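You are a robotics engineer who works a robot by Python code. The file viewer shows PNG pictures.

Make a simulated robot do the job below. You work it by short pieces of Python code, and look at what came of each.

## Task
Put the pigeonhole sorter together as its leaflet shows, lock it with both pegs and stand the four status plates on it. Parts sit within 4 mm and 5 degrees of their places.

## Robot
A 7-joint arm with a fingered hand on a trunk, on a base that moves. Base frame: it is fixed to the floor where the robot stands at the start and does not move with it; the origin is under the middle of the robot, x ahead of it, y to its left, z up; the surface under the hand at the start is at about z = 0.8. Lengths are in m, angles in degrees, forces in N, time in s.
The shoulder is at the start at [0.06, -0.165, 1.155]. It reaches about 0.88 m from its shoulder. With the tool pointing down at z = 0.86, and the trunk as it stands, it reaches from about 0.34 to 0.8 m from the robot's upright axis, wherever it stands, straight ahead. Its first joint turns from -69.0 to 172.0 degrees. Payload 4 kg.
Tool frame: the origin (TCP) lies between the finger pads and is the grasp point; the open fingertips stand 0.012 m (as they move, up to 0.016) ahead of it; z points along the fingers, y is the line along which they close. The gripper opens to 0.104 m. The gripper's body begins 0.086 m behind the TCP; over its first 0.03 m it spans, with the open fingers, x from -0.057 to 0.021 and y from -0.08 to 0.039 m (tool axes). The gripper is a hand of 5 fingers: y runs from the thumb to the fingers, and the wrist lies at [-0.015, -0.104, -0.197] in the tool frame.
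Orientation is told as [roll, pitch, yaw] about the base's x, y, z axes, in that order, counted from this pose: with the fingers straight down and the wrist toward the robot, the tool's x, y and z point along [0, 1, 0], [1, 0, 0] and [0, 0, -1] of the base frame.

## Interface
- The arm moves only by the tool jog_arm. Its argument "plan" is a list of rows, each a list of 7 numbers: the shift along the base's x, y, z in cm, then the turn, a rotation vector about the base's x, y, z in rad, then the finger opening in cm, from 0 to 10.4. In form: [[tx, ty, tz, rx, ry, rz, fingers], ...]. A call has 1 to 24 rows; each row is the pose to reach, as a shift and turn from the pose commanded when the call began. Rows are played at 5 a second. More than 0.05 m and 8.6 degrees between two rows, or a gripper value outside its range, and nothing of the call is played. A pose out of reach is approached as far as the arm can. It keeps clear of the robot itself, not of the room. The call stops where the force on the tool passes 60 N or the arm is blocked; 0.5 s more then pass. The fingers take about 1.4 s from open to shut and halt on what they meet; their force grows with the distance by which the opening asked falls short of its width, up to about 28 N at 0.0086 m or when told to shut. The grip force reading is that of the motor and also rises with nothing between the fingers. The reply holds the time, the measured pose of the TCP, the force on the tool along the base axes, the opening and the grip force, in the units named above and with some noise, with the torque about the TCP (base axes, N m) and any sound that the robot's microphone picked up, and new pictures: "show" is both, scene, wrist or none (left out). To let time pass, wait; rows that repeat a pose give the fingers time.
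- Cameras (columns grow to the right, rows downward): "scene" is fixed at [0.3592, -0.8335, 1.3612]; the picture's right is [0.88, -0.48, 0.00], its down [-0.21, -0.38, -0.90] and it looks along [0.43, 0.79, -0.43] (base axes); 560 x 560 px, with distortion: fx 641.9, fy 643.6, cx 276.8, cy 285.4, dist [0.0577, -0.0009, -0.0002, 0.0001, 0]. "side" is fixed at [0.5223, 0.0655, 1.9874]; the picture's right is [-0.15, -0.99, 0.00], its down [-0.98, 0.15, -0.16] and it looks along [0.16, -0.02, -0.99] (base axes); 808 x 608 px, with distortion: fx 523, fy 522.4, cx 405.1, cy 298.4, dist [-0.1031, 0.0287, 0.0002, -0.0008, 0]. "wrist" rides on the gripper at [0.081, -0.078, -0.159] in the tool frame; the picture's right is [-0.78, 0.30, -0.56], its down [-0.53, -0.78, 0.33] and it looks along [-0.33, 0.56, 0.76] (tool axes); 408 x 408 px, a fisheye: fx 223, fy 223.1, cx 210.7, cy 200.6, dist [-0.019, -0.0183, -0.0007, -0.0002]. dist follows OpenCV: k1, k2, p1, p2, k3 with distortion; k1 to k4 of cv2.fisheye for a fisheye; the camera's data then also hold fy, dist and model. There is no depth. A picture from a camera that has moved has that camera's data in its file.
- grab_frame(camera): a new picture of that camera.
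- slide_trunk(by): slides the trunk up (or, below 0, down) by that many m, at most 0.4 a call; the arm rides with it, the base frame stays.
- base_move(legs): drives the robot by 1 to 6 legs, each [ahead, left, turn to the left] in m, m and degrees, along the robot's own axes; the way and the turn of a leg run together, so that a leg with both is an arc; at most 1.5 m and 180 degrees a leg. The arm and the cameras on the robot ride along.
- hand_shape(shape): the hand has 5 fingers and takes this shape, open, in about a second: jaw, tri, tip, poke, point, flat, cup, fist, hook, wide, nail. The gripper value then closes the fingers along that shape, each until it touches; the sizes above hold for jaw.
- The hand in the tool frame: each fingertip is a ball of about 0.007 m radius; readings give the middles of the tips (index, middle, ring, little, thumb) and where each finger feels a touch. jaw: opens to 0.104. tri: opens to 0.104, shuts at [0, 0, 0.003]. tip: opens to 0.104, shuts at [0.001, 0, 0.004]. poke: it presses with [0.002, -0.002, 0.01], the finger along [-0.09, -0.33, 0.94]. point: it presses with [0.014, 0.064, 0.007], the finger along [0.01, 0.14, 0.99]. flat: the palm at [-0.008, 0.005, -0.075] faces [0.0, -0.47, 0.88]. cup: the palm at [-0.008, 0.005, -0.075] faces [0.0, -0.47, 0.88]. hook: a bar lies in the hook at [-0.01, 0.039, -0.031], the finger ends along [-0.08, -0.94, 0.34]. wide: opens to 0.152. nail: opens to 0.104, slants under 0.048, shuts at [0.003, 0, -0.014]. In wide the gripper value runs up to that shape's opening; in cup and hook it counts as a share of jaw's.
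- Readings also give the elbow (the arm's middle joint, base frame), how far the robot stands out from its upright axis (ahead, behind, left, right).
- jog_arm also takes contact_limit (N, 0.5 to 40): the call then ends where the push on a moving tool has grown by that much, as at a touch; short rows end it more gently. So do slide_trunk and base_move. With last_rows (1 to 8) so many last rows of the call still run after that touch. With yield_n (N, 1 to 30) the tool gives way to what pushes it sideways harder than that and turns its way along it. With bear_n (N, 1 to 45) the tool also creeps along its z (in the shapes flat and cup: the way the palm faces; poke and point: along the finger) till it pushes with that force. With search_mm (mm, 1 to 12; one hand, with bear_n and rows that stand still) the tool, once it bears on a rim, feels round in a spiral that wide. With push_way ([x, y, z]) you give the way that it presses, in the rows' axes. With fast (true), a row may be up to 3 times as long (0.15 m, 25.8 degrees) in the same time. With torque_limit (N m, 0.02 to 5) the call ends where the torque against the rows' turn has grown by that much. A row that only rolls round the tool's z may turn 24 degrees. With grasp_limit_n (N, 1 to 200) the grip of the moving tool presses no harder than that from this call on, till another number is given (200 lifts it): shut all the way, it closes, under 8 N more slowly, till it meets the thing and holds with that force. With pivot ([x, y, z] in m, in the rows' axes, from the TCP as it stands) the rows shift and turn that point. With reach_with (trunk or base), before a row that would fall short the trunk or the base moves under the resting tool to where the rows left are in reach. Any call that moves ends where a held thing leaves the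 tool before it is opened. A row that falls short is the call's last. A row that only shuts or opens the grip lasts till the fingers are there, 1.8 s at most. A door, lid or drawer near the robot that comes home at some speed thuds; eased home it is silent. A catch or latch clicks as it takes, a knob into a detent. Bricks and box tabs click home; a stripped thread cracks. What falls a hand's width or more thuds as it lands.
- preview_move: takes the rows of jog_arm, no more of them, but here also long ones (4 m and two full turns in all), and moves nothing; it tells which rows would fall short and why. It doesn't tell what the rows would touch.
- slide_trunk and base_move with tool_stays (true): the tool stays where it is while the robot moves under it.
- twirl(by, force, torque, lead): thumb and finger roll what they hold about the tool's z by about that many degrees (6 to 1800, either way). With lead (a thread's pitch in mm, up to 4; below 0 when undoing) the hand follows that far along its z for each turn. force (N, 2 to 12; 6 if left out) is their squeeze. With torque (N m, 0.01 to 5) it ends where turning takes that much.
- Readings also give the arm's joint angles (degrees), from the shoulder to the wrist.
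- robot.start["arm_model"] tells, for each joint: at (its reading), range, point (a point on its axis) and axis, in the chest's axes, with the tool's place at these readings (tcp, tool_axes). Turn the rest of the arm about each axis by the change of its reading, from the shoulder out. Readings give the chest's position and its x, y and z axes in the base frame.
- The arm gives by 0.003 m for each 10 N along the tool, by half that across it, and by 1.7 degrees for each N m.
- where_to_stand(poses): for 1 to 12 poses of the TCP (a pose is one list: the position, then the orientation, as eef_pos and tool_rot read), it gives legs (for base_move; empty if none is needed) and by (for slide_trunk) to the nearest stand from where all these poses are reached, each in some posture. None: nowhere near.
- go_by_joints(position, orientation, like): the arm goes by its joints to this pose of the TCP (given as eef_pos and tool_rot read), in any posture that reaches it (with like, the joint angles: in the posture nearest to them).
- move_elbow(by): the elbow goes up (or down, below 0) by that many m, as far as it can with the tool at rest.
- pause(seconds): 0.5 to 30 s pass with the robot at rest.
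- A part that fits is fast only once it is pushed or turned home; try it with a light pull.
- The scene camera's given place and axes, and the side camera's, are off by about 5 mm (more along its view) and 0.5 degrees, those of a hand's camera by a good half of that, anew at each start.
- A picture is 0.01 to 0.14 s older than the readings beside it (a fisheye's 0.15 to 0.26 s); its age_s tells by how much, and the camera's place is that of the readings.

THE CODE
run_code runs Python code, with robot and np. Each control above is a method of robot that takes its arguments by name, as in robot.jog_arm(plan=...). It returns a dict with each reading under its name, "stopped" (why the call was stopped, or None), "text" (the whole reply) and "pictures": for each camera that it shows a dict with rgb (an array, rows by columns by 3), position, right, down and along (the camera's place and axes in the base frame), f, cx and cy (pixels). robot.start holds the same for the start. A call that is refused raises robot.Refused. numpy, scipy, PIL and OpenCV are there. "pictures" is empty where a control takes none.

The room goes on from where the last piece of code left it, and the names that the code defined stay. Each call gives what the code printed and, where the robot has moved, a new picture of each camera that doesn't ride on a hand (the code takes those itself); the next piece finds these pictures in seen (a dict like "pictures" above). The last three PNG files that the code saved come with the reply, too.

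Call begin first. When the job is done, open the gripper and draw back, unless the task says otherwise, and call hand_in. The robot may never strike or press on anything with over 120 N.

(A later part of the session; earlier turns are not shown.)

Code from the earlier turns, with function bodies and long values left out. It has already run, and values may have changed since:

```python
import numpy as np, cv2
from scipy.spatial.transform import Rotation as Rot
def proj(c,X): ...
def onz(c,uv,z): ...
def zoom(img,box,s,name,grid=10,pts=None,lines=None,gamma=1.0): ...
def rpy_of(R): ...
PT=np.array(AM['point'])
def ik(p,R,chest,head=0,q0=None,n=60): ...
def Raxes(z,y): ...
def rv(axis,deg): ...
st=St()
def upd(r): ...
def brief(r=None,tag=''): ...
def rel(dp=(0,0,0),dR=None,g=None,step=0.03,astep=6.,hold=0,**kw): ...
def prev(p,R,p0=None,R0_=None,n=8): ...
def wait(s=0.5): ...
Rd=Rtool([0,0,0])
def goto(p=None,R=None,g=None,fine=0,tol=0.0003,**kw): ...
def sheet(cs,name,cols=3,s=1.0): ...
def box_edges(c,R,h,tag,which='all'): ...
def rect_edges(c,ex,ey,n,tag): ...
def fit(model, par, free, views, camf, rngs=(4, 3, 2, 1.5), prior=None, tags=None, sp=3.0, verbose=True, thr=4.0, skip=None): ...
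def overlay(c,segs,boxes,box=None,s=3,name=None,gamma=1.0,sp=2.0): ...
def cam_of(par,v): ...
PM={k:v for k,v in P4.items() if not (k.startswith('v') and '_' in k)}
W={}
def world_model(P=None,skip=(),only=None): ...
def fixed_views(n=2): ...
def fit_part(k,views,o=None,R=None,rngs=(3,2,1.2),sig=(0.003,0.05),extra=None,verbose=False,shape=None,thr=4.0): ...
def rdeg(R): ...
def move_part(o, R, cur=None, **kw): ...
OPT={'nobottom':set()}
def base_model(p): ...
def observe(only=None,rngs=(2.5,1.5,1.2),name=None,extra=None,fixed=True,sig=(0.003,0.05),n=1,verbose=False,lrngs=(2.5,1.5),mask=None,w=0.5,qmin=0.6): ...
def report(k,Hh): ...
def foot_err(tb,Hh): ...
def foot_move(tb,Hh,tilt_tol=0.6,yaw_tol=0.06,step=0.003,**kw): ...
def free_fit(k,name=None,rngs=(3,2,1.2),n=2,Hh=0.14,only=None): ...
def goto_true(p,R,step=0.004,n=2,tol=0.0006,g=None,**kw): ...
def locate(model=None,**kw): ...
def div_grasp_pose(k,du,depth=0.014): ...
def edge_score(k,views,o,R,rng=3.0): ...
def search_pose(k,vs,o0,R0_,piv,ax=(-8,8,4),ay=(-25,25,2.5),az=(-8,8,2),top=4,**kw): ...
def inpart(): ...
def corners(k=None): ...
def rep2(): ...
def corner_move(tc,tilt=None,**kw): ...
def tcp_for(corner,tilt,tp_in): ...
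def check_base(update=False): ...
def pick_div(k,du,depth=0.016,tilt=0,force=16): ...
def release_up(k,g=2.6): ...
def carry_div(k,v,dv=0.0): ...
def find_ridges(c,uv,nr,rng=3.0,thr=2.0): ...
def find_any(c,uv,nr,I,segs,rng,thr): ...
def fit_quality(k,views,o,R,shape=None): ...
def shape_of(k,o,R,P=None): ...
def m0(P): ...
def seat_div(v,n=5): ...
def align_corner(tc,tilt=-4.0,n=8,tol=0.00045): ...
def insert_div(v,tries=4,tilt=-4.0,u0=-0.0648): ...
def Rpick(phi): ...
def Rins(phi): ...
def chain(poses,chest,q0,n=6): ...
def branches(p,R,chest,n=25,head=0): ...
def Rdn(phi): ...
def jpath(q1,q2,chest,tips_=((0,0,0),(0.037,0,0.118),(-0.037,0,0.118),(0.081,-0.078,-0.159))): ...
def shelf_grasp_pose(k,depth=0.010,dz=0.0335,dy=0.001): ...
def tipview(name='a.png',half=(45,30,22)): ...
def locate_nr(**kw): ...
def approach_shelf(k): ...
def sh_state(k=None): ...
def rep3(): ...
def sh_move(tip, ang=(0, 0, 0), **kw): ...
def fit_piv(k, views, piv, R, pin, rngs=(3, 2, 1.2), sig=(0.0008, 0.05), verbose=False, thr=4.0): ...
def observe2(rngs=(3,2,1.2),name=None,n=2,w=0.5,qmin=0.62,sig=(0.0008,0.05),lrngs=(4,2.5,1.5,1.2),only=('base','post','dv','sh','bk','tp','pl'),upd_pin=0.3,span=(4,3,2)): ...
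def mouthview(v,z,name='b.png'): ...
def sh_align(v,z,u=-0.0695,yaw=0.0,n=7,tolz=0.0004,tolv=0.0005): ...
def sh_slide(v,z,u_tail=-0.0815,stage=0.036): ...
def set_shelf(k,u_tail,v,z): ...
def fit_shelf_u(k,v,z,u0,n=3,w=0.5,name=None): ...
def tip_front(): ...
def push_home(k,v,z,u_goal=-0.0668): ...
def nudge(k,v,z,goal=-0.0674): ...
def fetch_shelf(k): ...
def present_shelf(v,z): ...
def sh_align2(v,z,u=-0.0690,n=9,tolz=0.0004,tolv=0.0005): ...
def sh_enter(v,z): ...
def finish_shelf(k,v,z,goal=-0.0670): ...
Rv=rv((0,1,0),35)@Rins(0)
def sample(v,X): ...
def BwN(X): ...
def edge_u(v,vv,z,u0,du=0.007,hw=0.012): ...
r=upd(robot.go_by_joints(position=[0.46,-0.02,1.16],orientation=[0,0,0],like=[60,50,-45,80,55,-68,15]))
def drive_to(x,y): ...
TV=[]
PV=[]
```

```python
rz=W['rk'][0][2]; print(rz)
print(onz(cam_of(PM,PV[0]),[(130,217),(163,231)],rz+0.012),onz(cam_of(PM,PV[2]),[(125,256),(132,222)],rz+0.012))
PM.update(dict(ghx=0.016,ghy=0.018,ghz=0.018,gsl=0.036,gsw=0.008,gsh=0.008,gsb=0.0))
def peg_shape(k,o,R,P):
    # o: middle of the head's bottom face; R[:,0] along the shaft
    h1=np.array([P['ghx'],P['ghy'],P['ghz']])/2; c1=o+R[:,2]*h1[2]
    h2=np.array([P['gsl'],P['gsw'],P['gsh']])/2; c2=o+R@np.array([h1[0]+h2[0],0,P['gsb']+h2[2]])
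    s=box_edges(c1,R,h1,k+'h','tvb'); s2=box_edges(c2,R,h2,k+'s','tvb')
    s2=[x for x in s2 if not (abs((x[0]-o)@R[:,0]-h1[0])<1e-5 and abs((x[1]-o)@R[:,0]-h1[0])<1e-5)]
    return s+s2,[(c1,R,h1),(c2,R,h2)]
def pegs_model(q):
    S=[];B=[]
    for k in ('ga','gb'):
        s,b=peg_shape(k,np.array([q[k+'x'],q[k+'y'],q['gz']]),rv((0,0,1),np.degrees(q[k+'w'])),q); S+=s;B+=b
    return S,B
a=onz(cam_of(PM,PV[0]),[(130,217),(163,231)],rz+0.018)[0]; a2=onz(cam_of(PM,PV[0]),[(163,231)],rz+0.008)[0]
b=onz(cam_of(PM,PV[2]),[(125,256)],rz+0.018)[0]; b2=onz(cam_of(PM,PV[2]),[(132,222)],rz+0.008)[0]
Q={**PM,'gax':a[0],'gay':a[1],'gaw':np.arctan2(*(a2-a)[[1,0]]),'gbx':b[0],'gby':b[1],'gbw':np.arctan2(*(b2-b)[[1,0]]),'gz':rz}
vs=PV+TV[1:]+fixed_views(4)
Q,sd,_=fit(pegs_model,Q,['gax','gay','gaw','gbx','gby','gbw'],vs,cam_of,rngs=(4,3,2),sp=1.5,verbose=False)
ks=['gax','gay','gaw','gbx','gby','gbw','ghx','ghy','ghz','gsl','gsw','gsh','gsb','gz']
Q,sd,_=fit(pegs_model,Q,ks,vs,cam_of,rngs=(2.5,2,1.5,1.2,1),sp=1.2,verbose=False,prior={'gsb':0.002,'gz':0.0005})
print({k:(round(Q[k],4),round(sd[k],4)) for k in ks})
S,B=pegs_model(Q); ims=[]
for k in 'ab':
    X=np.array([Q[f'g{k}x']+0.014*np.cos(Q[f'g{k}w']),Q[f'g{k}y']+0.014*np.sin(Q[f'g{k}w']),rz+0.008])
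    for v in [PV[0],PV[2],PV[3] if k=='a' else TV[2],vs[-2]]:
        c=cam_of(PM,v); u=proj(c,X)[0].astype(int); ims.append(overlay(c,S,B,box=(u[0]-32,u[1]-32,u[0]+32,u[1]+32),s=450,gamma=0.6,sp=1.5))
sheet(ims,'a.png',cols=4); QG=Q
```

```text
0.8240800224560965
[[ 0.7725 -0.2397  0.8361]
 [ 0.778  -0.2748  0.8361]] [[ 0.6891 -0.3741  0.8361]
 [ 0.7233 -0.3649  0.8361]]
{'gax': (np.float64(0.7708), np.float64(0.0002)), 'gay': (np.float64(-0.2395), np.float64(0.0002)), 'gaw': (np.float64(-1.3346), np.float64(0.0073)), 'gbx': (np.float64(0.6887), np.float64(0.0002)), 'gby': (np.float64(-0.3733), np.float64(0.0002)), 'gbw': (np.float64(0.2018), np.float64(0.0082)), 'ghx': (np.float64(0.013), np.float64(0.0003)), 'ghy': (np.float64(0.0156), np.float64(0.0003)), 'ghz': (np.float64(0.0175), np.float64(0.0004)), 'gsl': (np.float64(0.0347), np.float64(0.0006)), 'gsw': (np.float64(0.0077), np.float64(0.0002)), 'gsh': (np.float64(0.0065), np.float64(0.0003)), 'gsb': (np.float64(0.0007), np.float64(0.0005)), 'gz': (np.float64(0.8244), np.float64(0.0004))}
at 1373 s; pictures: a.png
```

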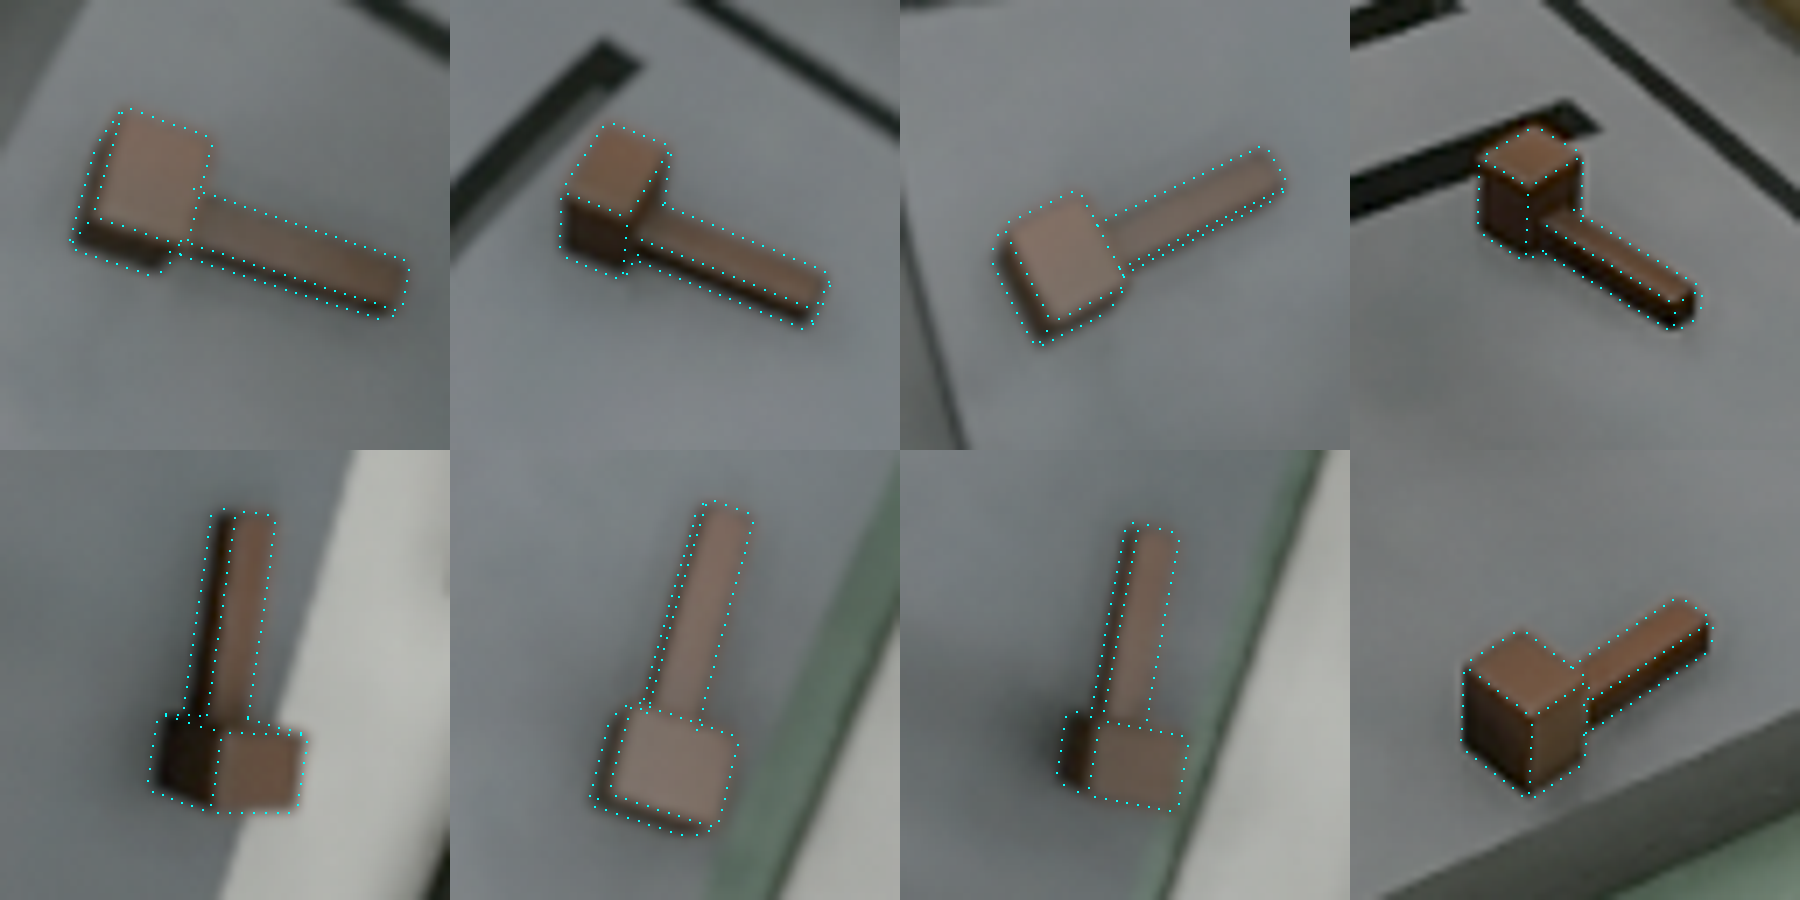

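```python
for k in ['ghx','ghy','ghz','gsl','gsw','gsh','gsb']: PM[k]=QG[k]
PM['gsb']=0.0; PM['gsh']=0.0075
for k in ('ga','gb'): W[k]=(np.array([QG[k+'x'],QG[k+'y'],0.8243]),rv((0,0,1),np.degrees(QG[k+'w'])))
PM.update(dict(trz=0.079,trw=0.020,trh=0.012,trl=0.314,thz=0.079,thv=0.1724,thw=0.021,thw2=0.021,tsw=0.006,tsl=0.071,tsp=0.078))
_shape_old=shape_of
def top_shape(k,o,R,P):
    h=np.array([P['tT'],P['tL'],P['tW']])/2; c=o-R[:,2]*h[2]
    segs=box_edges(c,R,h,k,'tv' if k in OPT['nobottom'] else 'tvb'); boxes=[(c,R,h)]
    ex,ey,ez=R.T
    h2=np.array([P['trh'],P['trl'],P['trw']])/2; c2=o-ez*P['trz']-ex*(h[0]+h2[0])
    s2=box_edges(c2,R,h2,k+'r','tvb'); boxes.append((c2,R,h2))
    for x in s2:
        if abs((x[0]-o)@ex+h[0])<1e-5 and abs((x[1]-o)@ex+h[0])<1e-5:   # foot of the rail: concave edge
            continue
        segs.append(x)
    for s in (-1,1):
        segs+=rect_edges(o-ez*P['thz']+ey*s*P['thv']-ex*(h[0]+1e-5),ey*P['thw2']/2,ez*P['thw']/2,-ex,k+'h')
    for s in (-1.5,-0.5,0.5,1.5):
        segs+=rect_edges(c2-ex*(h2[0]+1e-5)+ey*s*P['tsp'],ey*P['tsl']/2,ez*P['tsw']/2,-ex,k+'s')
    return segs,boxes
def shape_of(k,o,R,P=None):
    P=P or PM
    if k=='tp': return top_shape(k,o,R,P)
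    if k in('ga','gb'): return peg_shape(k,o,R,P)
    return _shape_old(k,o,R,P)
print(OPT)
vs=PV+TV+fixed_views(4)
o,R=fit_part('tp',vs,rngs=(3,2,1.5,1.2),extra=['trz','trw','trh','trl','thz','thv','thw','thw2','tsw','tsl','tsp','tL','tT'])
print(o,rdeg(R),{k:(round(st.Q[k]*1000,2),round(st.sd[k]*1000,2)) for k in ['trz','trw','trh','trl','thz','thv','thw','thw2','tsw','tsl','tsp','tL','tT']})
S,B=shape_of('tp',o,R,st.Q); ims=[]
for v,s in [(TV[0],1),(TV[1],1),(PV[2],-1),(vs[-2],-1),(TV[2],-1),(PV[1],1)]:
    c=cam_of(PM,v); u=proj(c,o+R@np.array([-0.006,s*0.15,-0.079]))[0].astype(int); u=np.clip(u,40,1000); ims.append(overlay(c,S,B,box=(u[0]-40,u[1]-40,u[0]+40,u[1]+40),s=560,gamma=0.7,sp=1.5))
sheet(ims,'a.png',cols=3)
```

```text
{'nobottom': {'tp', 'dv1', 'ply', 'plg', 'dv4', 'dv3', 'dv0', 'plb', 'dv2', 'plr', 'bk'}, 'nogb': True}
[ 0.8628 -0.1813  0.9672] [ 0.04 -0.58  1.3 ] {'trz': (np.float64(78.66), np.float64(0.22)), 'trw': (np.float64(19.52), np.float64(0.15)), 'trh': (np.float64(12.39), np.float64(0.29)), 'trl': (np.float64(314.64), np.float64(0.9)), 'thz': (np.float64(77.97), np.float64(0.47)), 'thv': (np.float64(172.89), np.float64(0.42)), 'thw': (np.float64(19.26), np.float64(0.82)), 'thw2': (np.float64(20.37), np.float64(0.8)), 'tsw': (np.float64(5.28), np.float64(0.16)), 'tsl': (np.float64(71.0), np.float64(3.0)), 'tsp': (np.float64(78.0), np.float64(3.0)), 'tL': (np.float64(383.99), np.float64(0.35)), 'tT': (np.float64(12.45), np.float64(0.15))}
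at 1373 s; pictures: a.png
```

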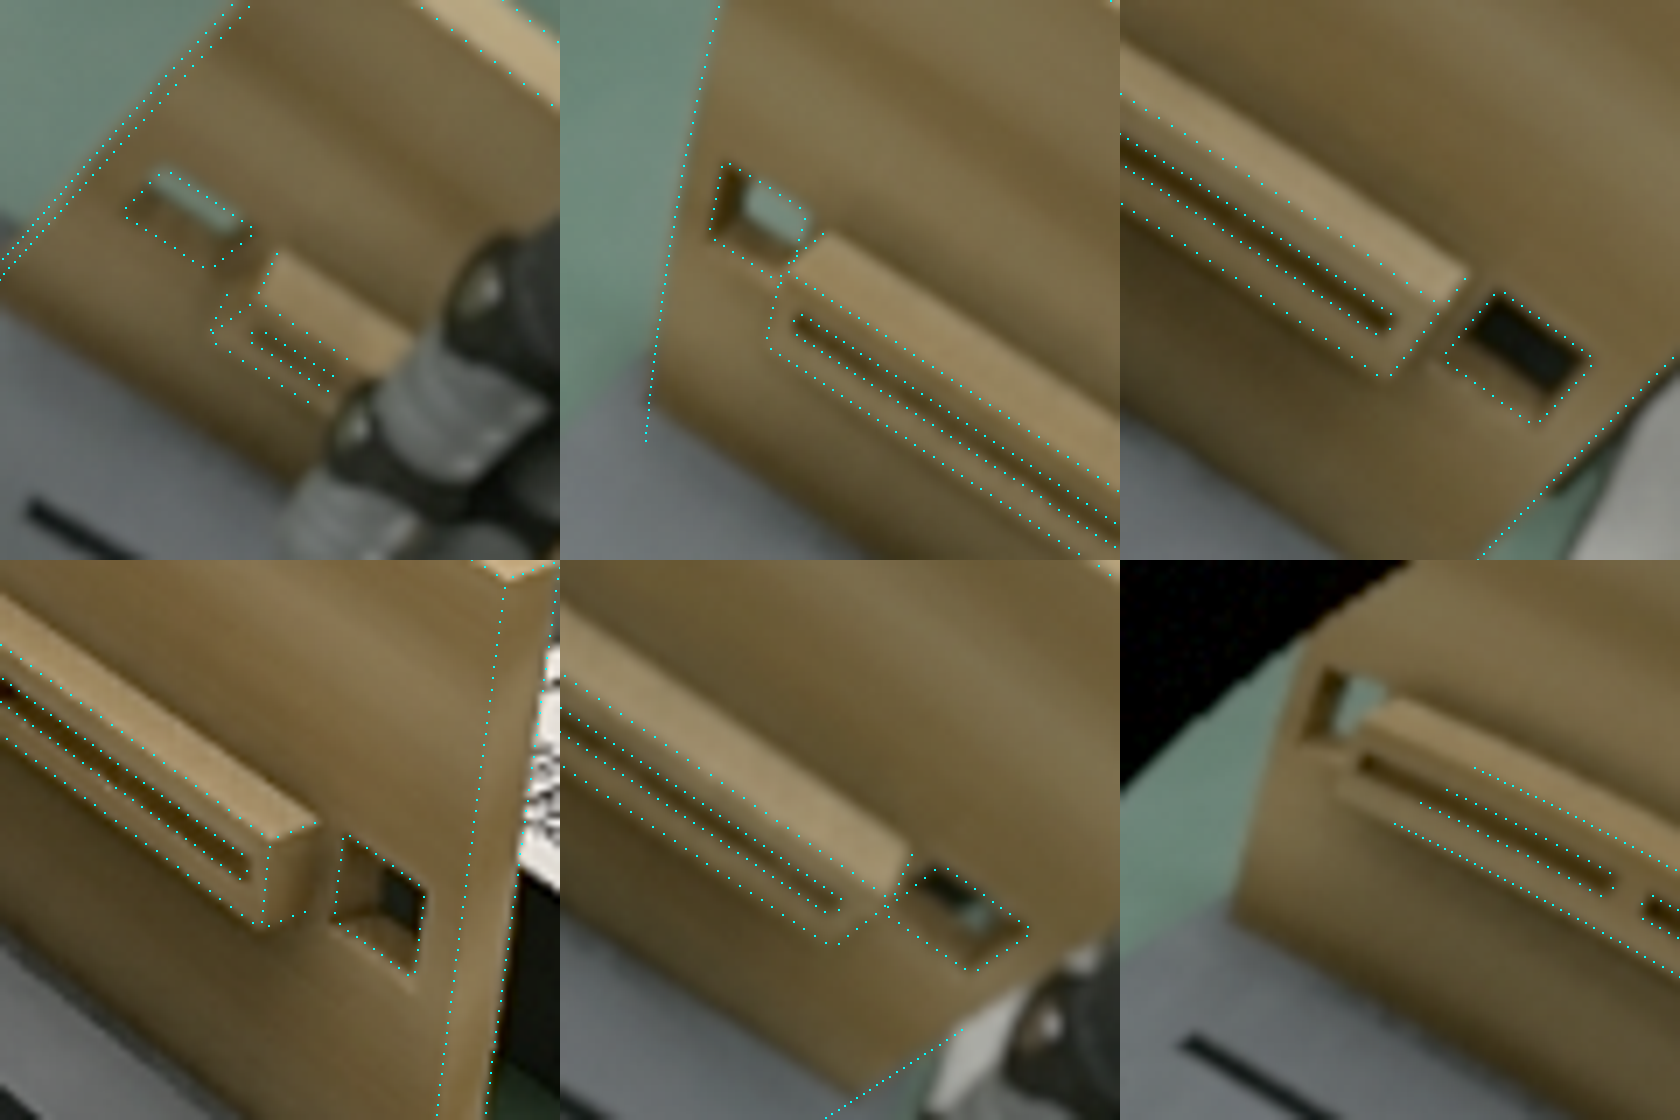

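```python
W['tp']=(o,R)
PM.update(dict(trz=0.0787,trw=0.0197,trh=0.0122,trl=0.3146,thz=0.0787,thv=0.1724,thw=0.0212,thw2=0.0212,tsw=0.0056,tL=0.3842,tT=0.0123))
print('shoulder',PT[1].round(3),PT[0].round(3),'upper',np.linalg.norm(PT[3]-PT[1]).round(3),'fore',np.linalg.norm(PT[5]-PT[3]).round(3))
def Rth(th,psi=0): return rv((0,0,1),psi)@rv((0,1,0),th)@Rins(0)
def run_chain(poses,chest,q0,head=0,sub=6,show=True):
    q=np.radians(q0); q,e,m,pts=ik(*poses[0],chest,head,q0=q,n=150); out=[(q,e,m,pts)]; worst=m; we=e
    for (p0,Ra),(p1,Rb) in zip(poses[:-1],poses[1:]):
        w=Rot.from_matrix(Rb@Ra.T).as_rotvec()
        for s in np.linspace(0,1,sub+1)[1:]:
            q,e,m,pts=ik(np.array(p0)+s*(np.array(p1)-np.array(p0)),Rot.from_rotvec(w*s).as_matrix()@Ra,chest,head,q0=q,n=20); worst=min(worst,m); we=max(we,e)
        out.append((q,e,m,pts))
    if show:
        for q,e,m,pts in out: print('   ',np.degrees(q).round(0),round(e,4),round(m),'elbow',pts[3].round(2))
    return worst,we,out
poses=[((0.80,-0.18,0.888),Rth(0)),((0.85,-0.18,0.888),Rth(0)),((0.85,-0.18,0.93),Rth(0)),((0.75,-0.02,0.93),Rth(0)),((0.75,-0.02,0.91),Rth(45)),((0.75,-0.02,0.86),Rth(90)),((0.75,-0.02,1.03),Rth(90)),((0.585,0.25,1.03),Rth(90)),((0.585,0.25,0.972),Rth(90))]
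res=[]
for cx in (0.1,0.16,0.22):
  for cy in (-0.1,0,0.1,0.2):
    for cz in (1.25,1.33,1.40):
      for q0 in ([60,25,-105,100,0,-80,-75],[50,40,-60,90,-30,-50,-90]):
        w,e,out=run_chain(poses,(cx,cy,cz),q0,show=False,sub=4); res.append((round(w,1),round(e,4),cx,cy,cz,q0[0]))
res.sort(key=lambda x:-(x[0]-1000*x[1])); print(res[:10])
b=res[0]; run_chain(poses,b[2:5],[60,25,-105,100,0,-80,-75] if b[5]==60 else [50,40,-60,90,-30,-50,-90]);
```

```text
shoulder [ 0.057 -0.162  0.   ] [ 0.057 -0.092  0.   ] upper 0.341 fore 0.321
[(np.float64(7.5), np.float64(0.0), 0.22, 0.1, 1.33, 60), (np.float64(7.5), np.float64(0.0), 0.22, 0.1, 1.33, 50), (np.float64(5.6), np.float64(0.0), 0.22, 0.2, 1.33, 60), (np.float64(5.6), np.float64(0.0), 0.22, 0.2, 1.33, 50), (np.float64(4.2), np.float64(0.0), 0.22, 0, 1.33, 60), (np.float64(4.2), np.float64(0.0), 0.22, 0, 1.33, 50), (np.float64(4.1), np.float64(0.0), 0.22, 0, 1.25, 60), (np.float64(4.1), np.float64(0.0), 0.22, 0, 1.25, 50), (np.float64(3.2), np.float64(0.0), 0.22, 0.1, 1.25, 60), (np.float64(3.2), np.float64(0.0), 0.22, 0.1, 1.25, 50)]
    [ 32.  57. -74.  94. -12. -34. -90.] 0.0 50 elbow [ 0.39 -0.34  1.16]
    [ 39.  52. -77.  84.  -6. -30. -94.] 0.0 60 elbow [ 0.42 -0.32  1.16]
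    [ 44.  56. -79.  91.   0. -34. -97.] 0.0 53 elbow [ 0.42 -0.33  1.19]
    [ 32.  45. -76. 111. -12. -63. -95.] 0.0 33 elbow [ 0.42 -0.29  1.12]
    [  61.   41.  -88.   99.   59.  -72. -119.] 0.0 43 elbow [ 0.52 -0.27  1.2 ]
    [  64.   13.  -90.   36.   95. -100. -157.] 0.0 15 elbow [ 0.58 -0.12  1.19]
    [  83.   24.  -97.   61.  113. -107. -142.] 0.0 8 elbow [ 0.59 -0.18  1.29]
    [  77.    1.  -91.   79.  114.  -93. -102.] 0.0 22 elbow [ 0.61 -0.05  1.25]
    [  70.    0.  -92.   75.  107.  -91. -106.] 0.0 23 elbow [ 0.6  -0.04  1.21]
at 1373 s; pictures: none, as the robot has not moved
```

```python
goto((0.60,-0.22,1.14),Rd,step=0.03)
drive_to(0.21,0.085)
upd(robot.slide_trunk(by=float(1.335-st.r['chest position'][2])))
ch=st.r['chest position']; print(ch)
p=(0.70,-0.15,1.12); q,e,m,pts=ik(p,Rth(0),ch,q0=np.radians([32,57,-74,94,-12,-34,-90]),n=150); print(np.degrees(q).round(0),e,m,pts[3])
print(jpath(np.radians(st.r['joint angles']),q,ch))
print(st.r['joint angles'])
```

```text
[0.2097, 0.0854, 0.5] None [ 0.6555 -0.1386  1.1402]
[0.2136, 0.0803, 1.3329]
[  44.   78.  -68.  140.   15.  -62. -102.] 1.280941043967333e-16 3.70076691575253 [ 0.3387 -0.4102  1.275 ]
[[ 0.65 -0.14  1.16  0.66 -0.1   1.05  0.65 -0.18  1.05  0.58 -0.05  1.32  0.37 -0.4   1.27]
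 [ 0.66 -0.15  1.15  0.66 -0.15  1.03  0.68 -0.22  1.04  0.55 -0.06  1.28  0.37 -0.4   1.27]
 [ 0.66 -0.17  1.14  0.67 -0.2   1.02  0.71 -0.25  1.05  0.53 -0.08  1.24  0.36 -0.4   1.27]
 [ 0.67 -0.18  1.13  0.69 -0.24  1.02  0.74 -0.27  1.07  0.51 -0.11  1.21  0.36 -0.41  1.27]
 [ 0.68 -0.19  1.13  0.72 -0.26  1.04  0.77 -0.27  1.09  0.5  -0.14  1.19  0.35 -0.41  1.27]
 [ 0.69 -0.19  1.13  0.75 -0.27  1.06  0.8  -0.25  1.11  0.5  -0.18  1.18  0.35 -0.41  1.27]
 [ 0.7  -0.18  1.13  0.78 -0.26  1.08  0.82 -0.21  1.12  0.51 -0.21  1.18  0.35 -0.41  1.27]
 [ 0.7  -0.17  1.12  0.81 -0.23  1.11  0.82 -0.16  1.13  0.53 -0.23  1.18  0.34 -0.41  1.27]
 [ 0.7  -0.15  1.12  0.82 -0.18  1.12  0.82 -0.11  1.12  0.54 -0.23  1.2   0.34 -0.41  1.28]]
[51.0, 72.6, -40.8, 135.7, 58.9, -85.3, 55.6]
at 1378 s; pictures: scene, side
```

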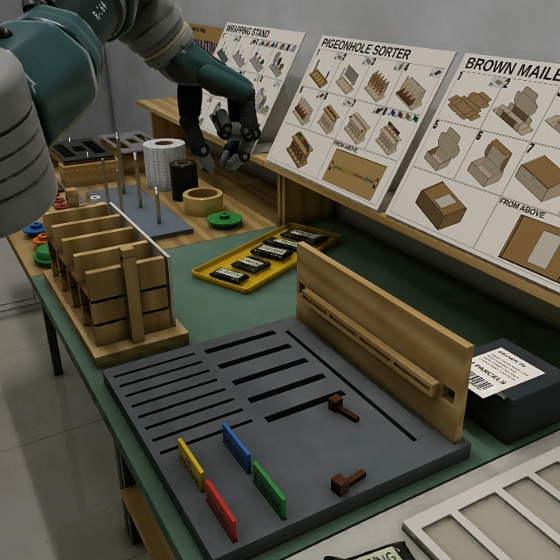

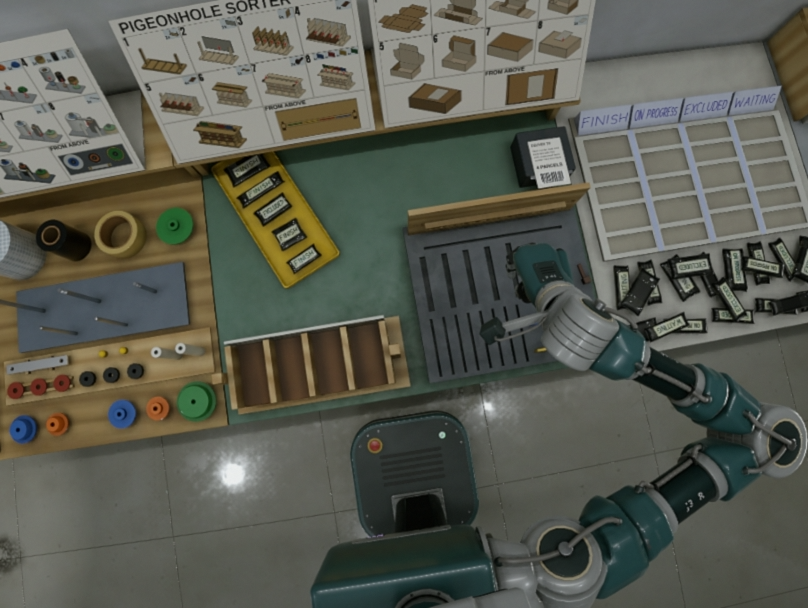

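```python
p=(0.77,-0.15,1.08); q,e,m,pts=ik(p,Rth(0),ch,q0=np.radians([32,57,-74,94,-12,-34,-90]),n=150); print(np.degrees(q).round(0),e,m)
r=upd(robot.go_by_joints(position=list(p),orientation=[float(x) for x in rpy_of(Rth(0))],like=[float(x) for x in np.degrees(q)])); brief(r); print(st.r['joint angles'])
for p,R in [((0.76,-0.05,0.98),Rth(0)),((0.75,-0.03,0.98),Rth(45)),((0.73,-0.03,0.97),Rth(90)),((0.68,0.02,1.04),Rth(90)),((0.585,0.25,1.04),Rth(90))]:
    t=prev(p,R).split('\n')[0]; print(t)
    if not t.startswith('every'): break
    goto(p,R,step=0.02,astep=4); print(st.r['joint angles'],st.r['elbow'],st.r['chest position'],st.r['stopped'])
v=locate(n=3); print(st.tp-st.p,rdeg(st.tR@st.R.T))
sg,bx=world_model(); overlay(cam_of(PM,v),sg,bx,box=(0,0,408,408),s=900,gamma=0.7,name='a.png')
```

```text
[  50.   68.  -75.  125.   14.  -57. -104.] 2.119769134869133e-16 19.126326294990527
 p [0.7699, -0.1499, 1.0796] rot [45.1, 89.8, -133.6] F [-0.3, -0.2, 1.3] M [-0.01, -0.01, 0.0] w 0.0119 gf 0.0 | 
[49.8, 68.6, -74.2, 125.4, 13.7, -57.4, -104.1]
every row is in reach
[40.1, 48.6, -79.1, 116.1, -5.2, -65.7, -95.4] [0.4302, -0.3194, 1.1543] [0.2133, 0.0811, 1.3354] None
every row is in reach
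[58.2, 40.5, -73.1, 103.9, 59.4, -86.2, -121.1] [0.5075, -0.2827, 1.1947] [0.2146, 0.0815, 1.3345] None
every row is in reach
[68.0, 23.4, -79.2, 61.8, 95.3, -110.2, -139.8] [0.57, -0.1959, 1.2212] [0.2154, 0.0829, 1.3358] None
every row is in reach
[77.9, 27.0, -87.9, 80.6, 110.5, -105.3, -123.5] [0.5769, -0.2156, 1.2736] [0.215, 0.0832, 1.3363] None
every row is in reach
[76.4, -1.9, -89.2, 75.7, 113.2, -94.5, -101.7] [0.6005, -0.0448, 1.253] [0.2135, 0.0837, 1.3343] None
[-0.0013 -0.0006 -0.0009] [-0.05 -0.07  0.01]
at 1395 s; pictures: scene, side, a.png
```

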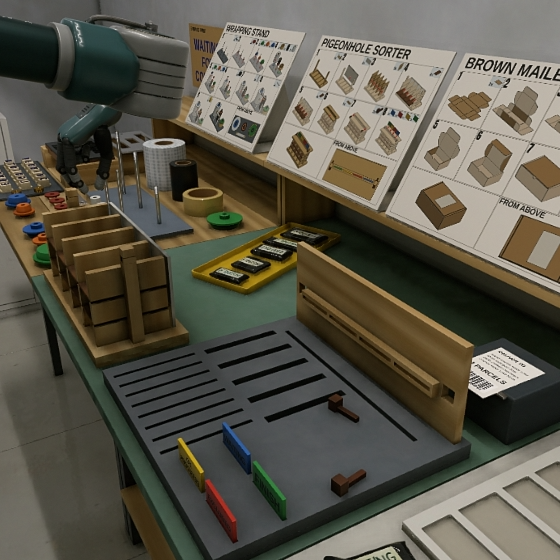

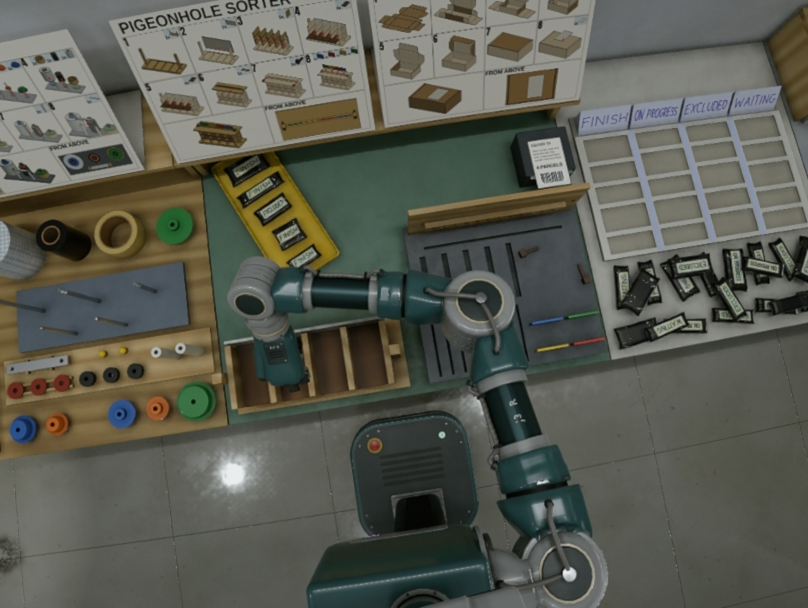

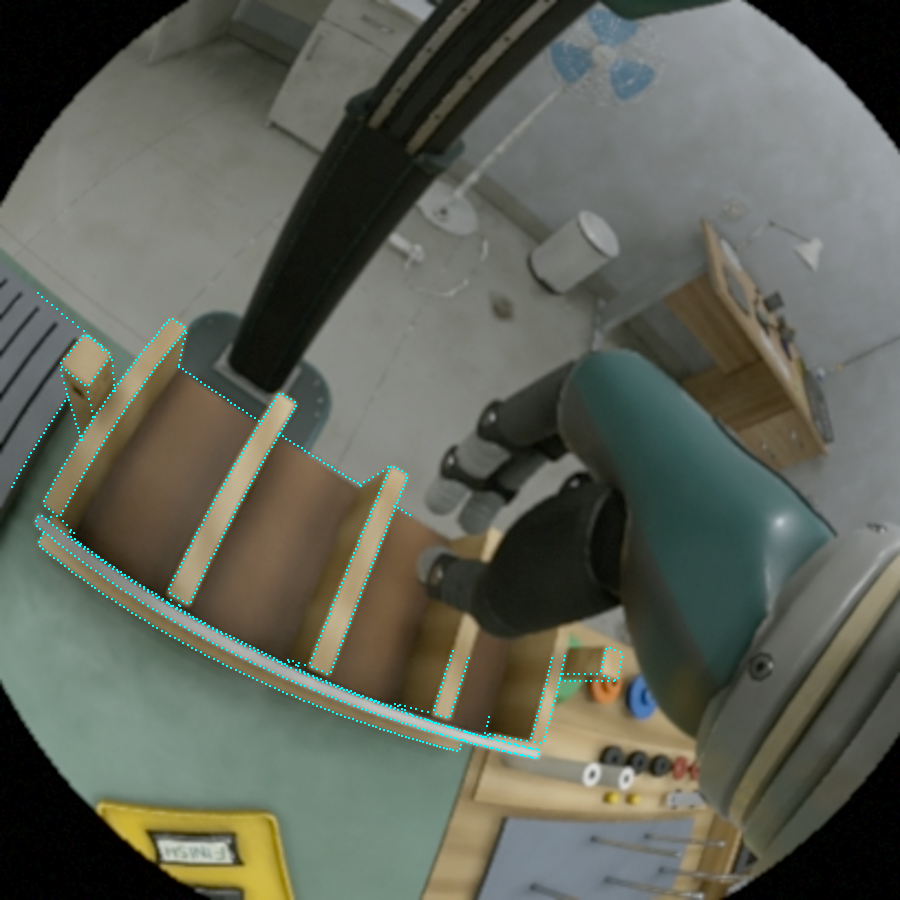

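```python
VP=v
for p,R in [((0.68,0.02,1.04),Rth(90)),((0.73,-0.03,0.98),Rth(90)),((0.75,-0.03,0.98),Rth(45)),((0.76,-0.05,0.98),Rth(0)),((0.76,-0.18,0.94),Rth(0))]:
    goto(p,R,step=0.025,astep=5,g=2.7); print(st.r['joint angles'],st.r['stopped'])
o,R=W['tp']
def rail_pt(d): o,R=W['tp']; return o-R[:,2]*PM['trz']-R[:,0]*(PM['tT']/2+d)
Rg=Raxes(R[:,0],-R[:,2]); print(rail_pt(0.0107),rdeg(Rg@Rins(0).T))
goto(rail_pt(0.045)+[0,0,0.004],Rg,step=0.01); v=locate(n=3); print(st.tp-st.p,rdeg(st.tR@Rg.T),st.r['fingertips'],st.r['joint angles'])
sg,bx=world_model(); fv=fixed_views(2)
c=cam_of(PM,fv[0]); u=proj(c,st.p)[0].astype(int)
sheet([overlay(cam_of(PM,v),sg,bx,box=(0,0,408,408),s=850,gamma=0.7),zoom(fv[0],(u[0]-90,u[1]-90,u[0]+60,u[1]+60),5.6,None,grid=0,gamma=0.7)],'a.png',cols=2)
```

```text
[78.0, 26.9, -88.3, 80.5, 110.9, -105.2, -123.6] None
[74.3, 24.5, -89.9, 63.3, 104.3, -105.7, -139.5] None
[74.6, 41.6, -95.3, 104.1, 67.1, -74.0, -113.5] None
[58.0, 48.4, -100.6, 115.4, -3.4, -66.0, -83.1] None
[54.5, 63.7, -102.3, 108.5, -13.4, -45.5, -75.6] None
[ 0.8467 -0.1817  0.8884] [ 0.04 -0.58  0.05]
[ 0.0003 -0.      0.0011] [ 0.39  0.06 -0.35] [[0.008, 0.021, 0.0035], [-0.0091, 0.0199, 0.0037], [-0.025, -0.0071, -0.0558], [-0.0367, -0.0091, -0.0624], [0.0004, -0.0211, 0.0026]] [52.4, 54.2, -100.2, 91.4, -15.6, -38.1, -72.0]
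at 1408 s; pictures: scene, side, a.png
```

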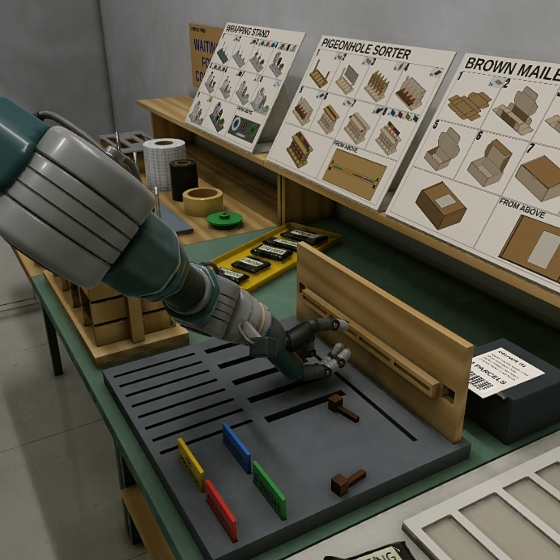

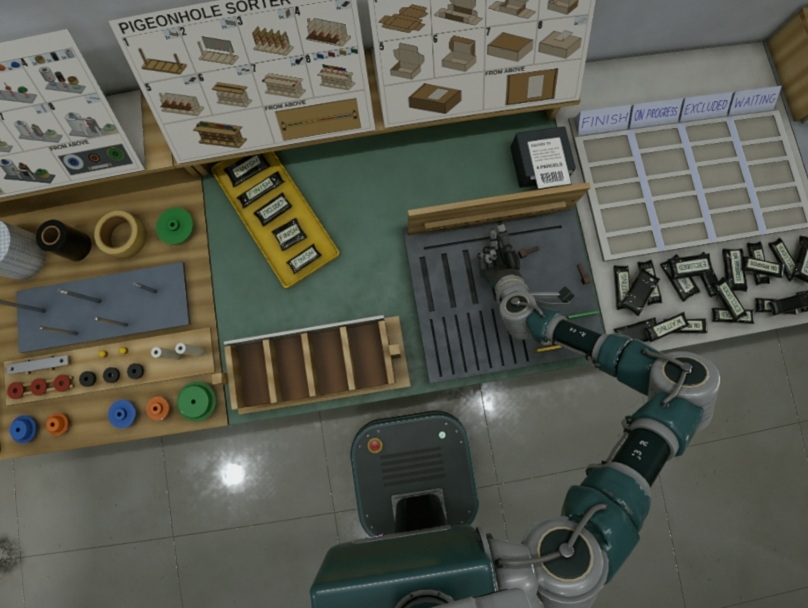

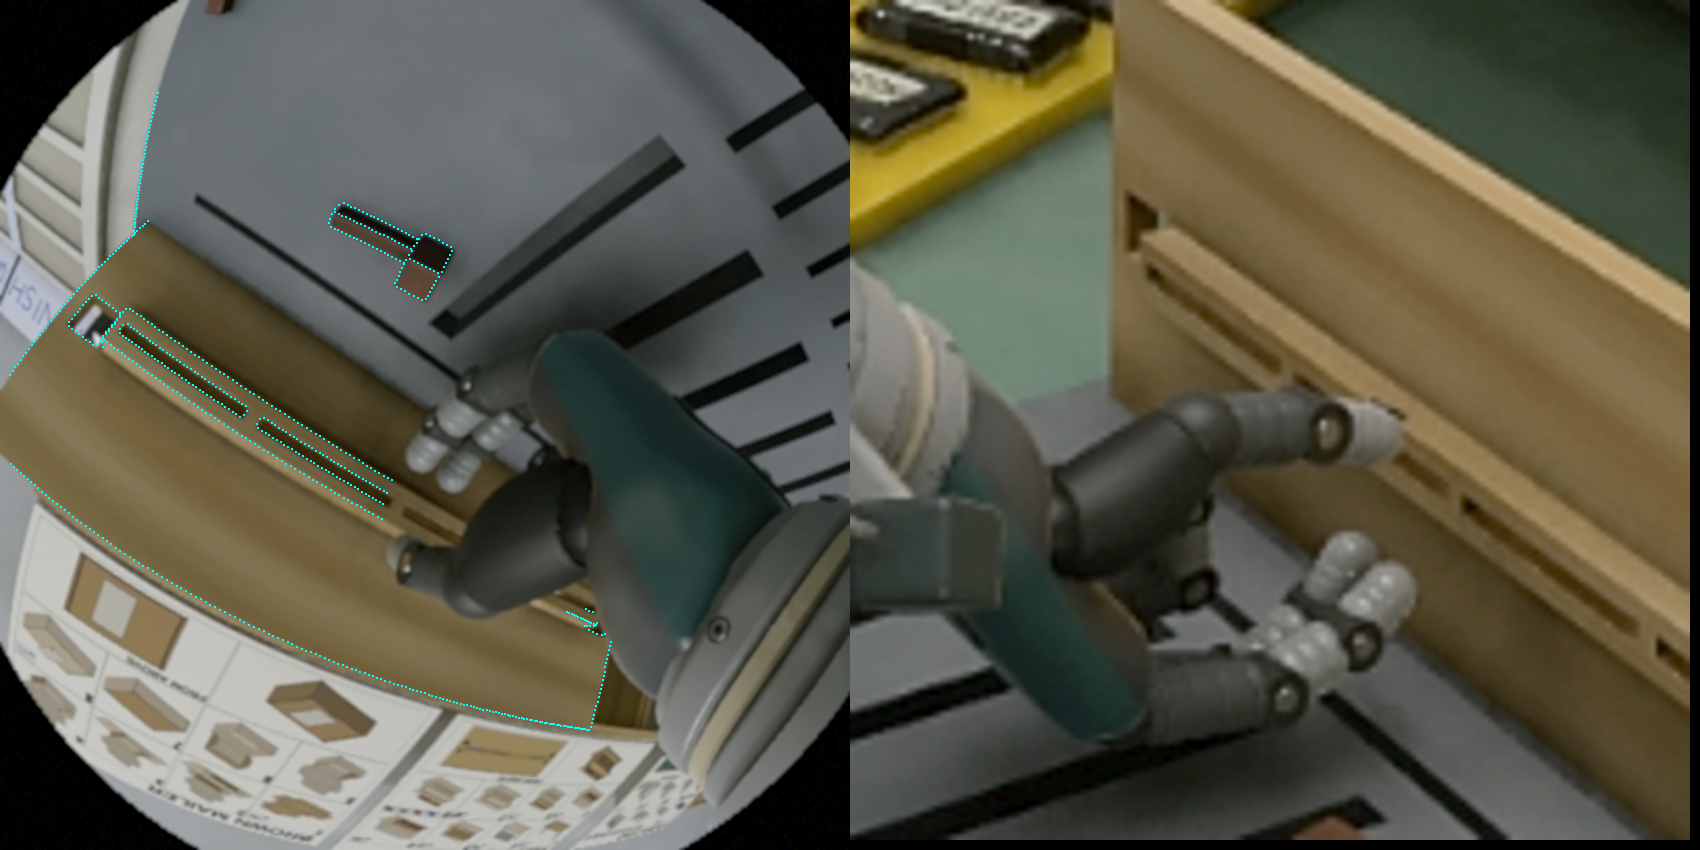

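```python
o,R=W['tp']; Rg=Rot.from_rotvec(R[:,1]*np.radians(1.5)).as_matrix()@Raxes(R[:,0],-R[:,2])
for i in range(3):
    e=rail_pt(0.026)-st.tp
    if i and np.abs(e).max()<0.0006: break
    rel(e,Rg@st.tR.T if i==0 else None,step=0.003,hold=1,contact_limit=3); locate(n=2); print(((st.tp-rail_pt(0.026))*1000).round(1),rdeg(st.tR@Rg.T),st.r['stopped'])
r=rel(rail_pt(0.0102)-st.tp,step=0.001,contact_limit=2); v=locate(n=3); print(((st.tp-rail_pt(0.0102))*1000).round(1),rdeg(st.tR@Rg.T)); brief(r); brief()
fv=fixed_views(3); o2,R2=fit_part('tp',fv,rngs=(2,1.2)); print(((o2-o)*1000).round(1),rdeg(R2@R.T))
sg,bx=world_model(); c=cam_of(PM,fv[0]); u=proj(c,st.p)[0].astype(int)
sheet([overlay(cam_of(PM,v),sg,bx,box=(120,150,320,350),s=850,gamma=0.7),zoom(fv[0],(u[0]-60,u[1]-50,u[0]+40,u[1]+50),8.5,None,grid=0,gamma=0.7)],'a.png',cols=2)
```

```text
[0.2 0.2 1.6] [-0.12 -0.46  0.1 ] None
[ 1.2 -0.9 -1.6] [-0.18 -0.44  0.29] None
[-0.1 -0.1  0.3] [-0.16 -0.46  0.37] None
[ 0.8 -0.3 -1.6] [-0.26 -0.46  0.15]
 p [0.8458, -0.1799, 0.8862] rot [20.1, 89.4, -158.4] F [-0.1, -0.2, 0.5] M [-0.01, 0.04, -0.01] w 0.0273 gf 0.0 | touch: [[0.0131, 0.0213, 0.0125], -, -, -, -] ; joints allow a turn about the tool's z of: [130.0, -140.0]
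 p [0.8457, -0.1799, 0.8862] rot [19.6, 89.5, -158.9] F [-1.0, 0.1, -0.6] M [-0.03, 0.01, -0.03] w 0.0273 gf 0.0 | mean force: [-0.19, -0.16, 0.14] ; touch: [[0.0128, 0.0216, 0.013], -, -, -, -]
[ 2.1 -0.4  0.1] [-0.05  1.07 -0.07]
at 1417 s; pictures: scene, side, a.png
```

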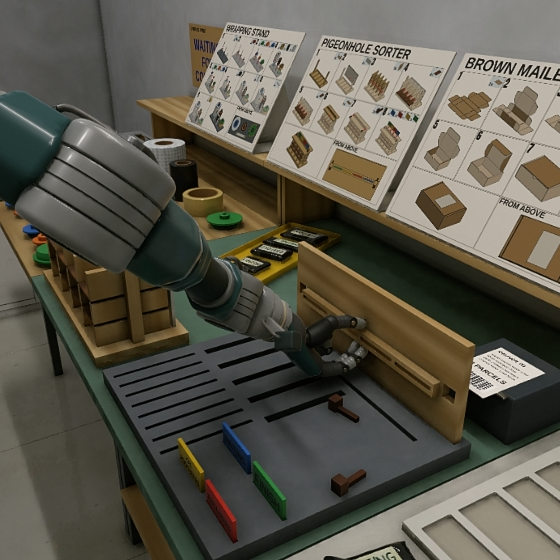

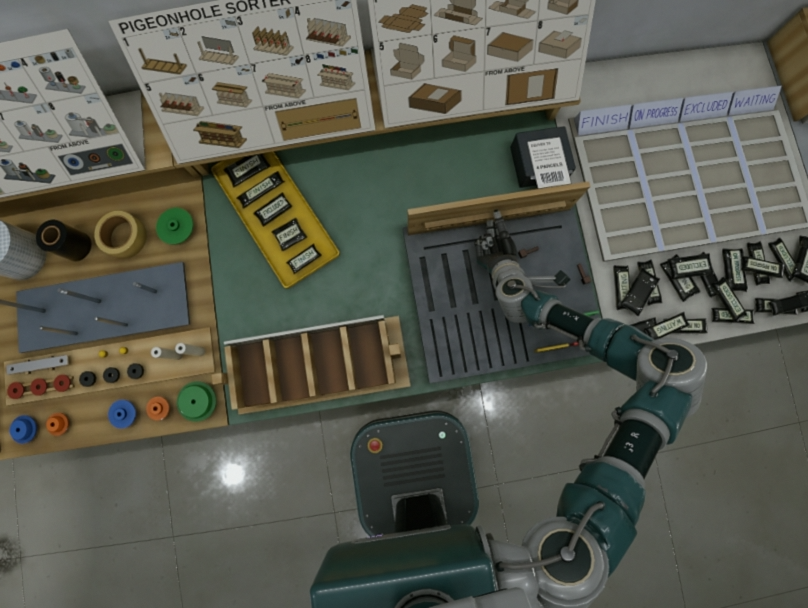

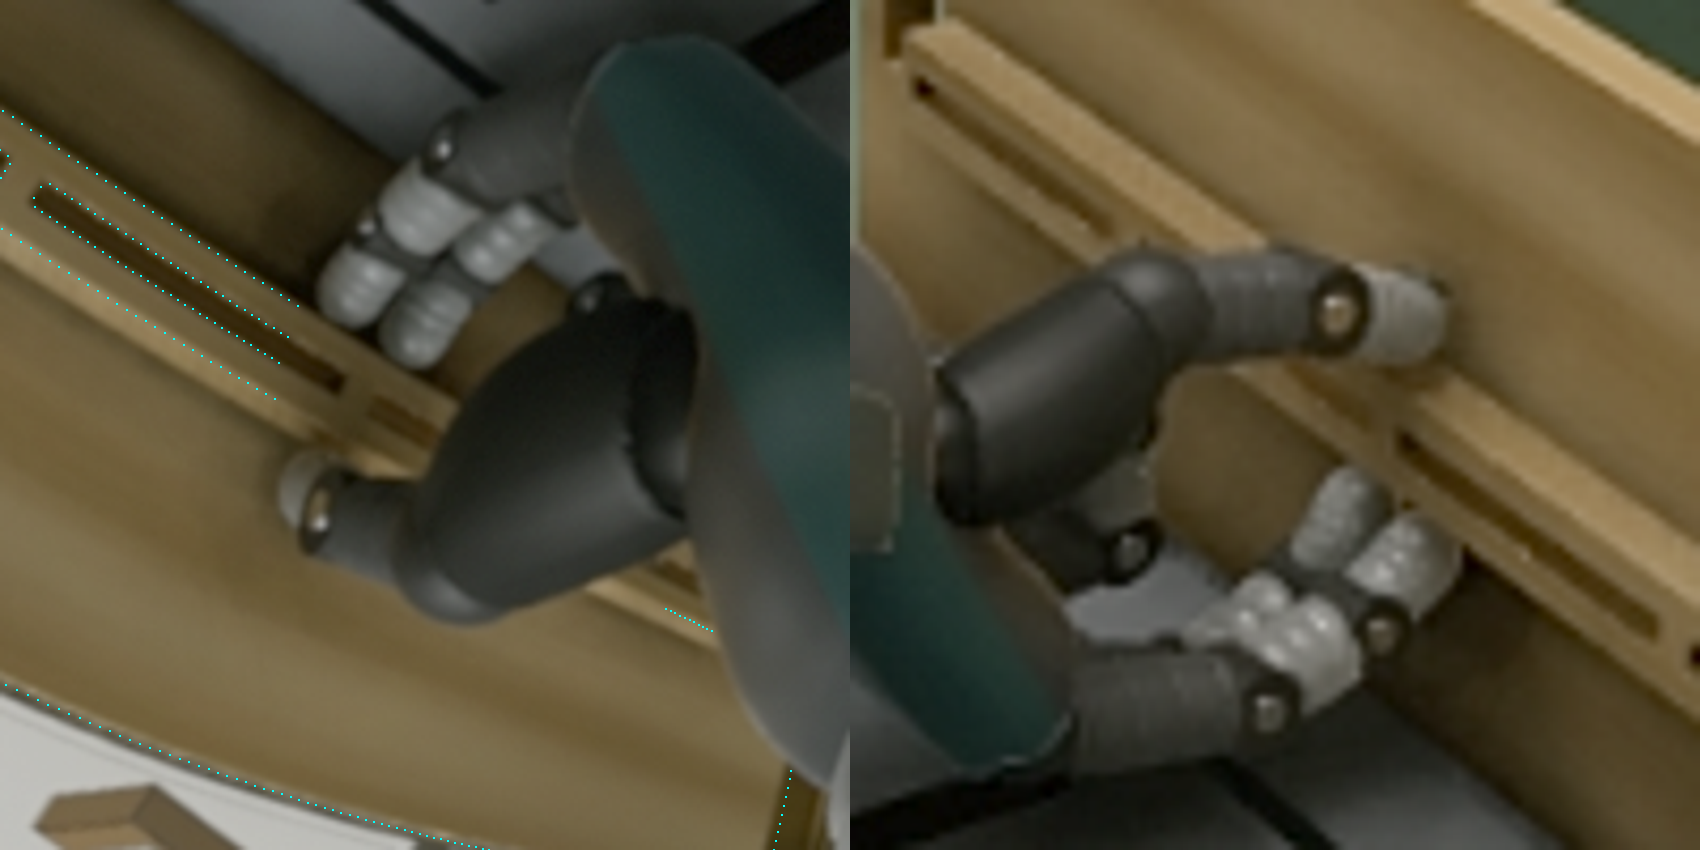

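```python
W['tp']=(o2,R2); v=locate(n=3); o,R=W['tp']; print('tcp in top frame',(R.T@(st.tp-o)*1000).round(1),rdeg(st.tR@Raxes(R[:,0],-R[:,2]).T))
l=R.T@(st.tp-o); dz=-PM['trz']-l[2]
rel(R@np.array([0.0005,0,dz]),Rot.from_rotvec(R[:,1]*np.radians(1.5)).as_matrix(),step=0.001,astep=0.6,hold=1,contact_limit=2); wait(0.5); brief()
fv=fixed_views(3); W['tp']=fit_part('tp',fv,rngs=(2,1.2)); v=locate(n=3); o,R=W['tp']; print('tcp in top frame',(R.T@(st.tp-o)*1000).round(1),rdeg(st.tR@Raxes(R[:,0],-R[:,2]).T),rdeg(R))
```

```text
tcp in top frame [-14.5  -1.6 -82.4] [-0.19 -0.01  0.26]
 p [0.8456, -0.1815, 0.8922] rot [5.4, 87.6, -173.1] F [-1.1, 0.6, 0.2] M [0.01, 0.01, 0.0] w 0.0277 gf 0.0 | mean force: [-0.04, -0.04, -0.91]
tcp in top frame [-18.1   0.5 -74.2] [-0.29  1.89  0.24] [0.01 0.47 1.24]
at 1420 s; pictures: scene, side
```

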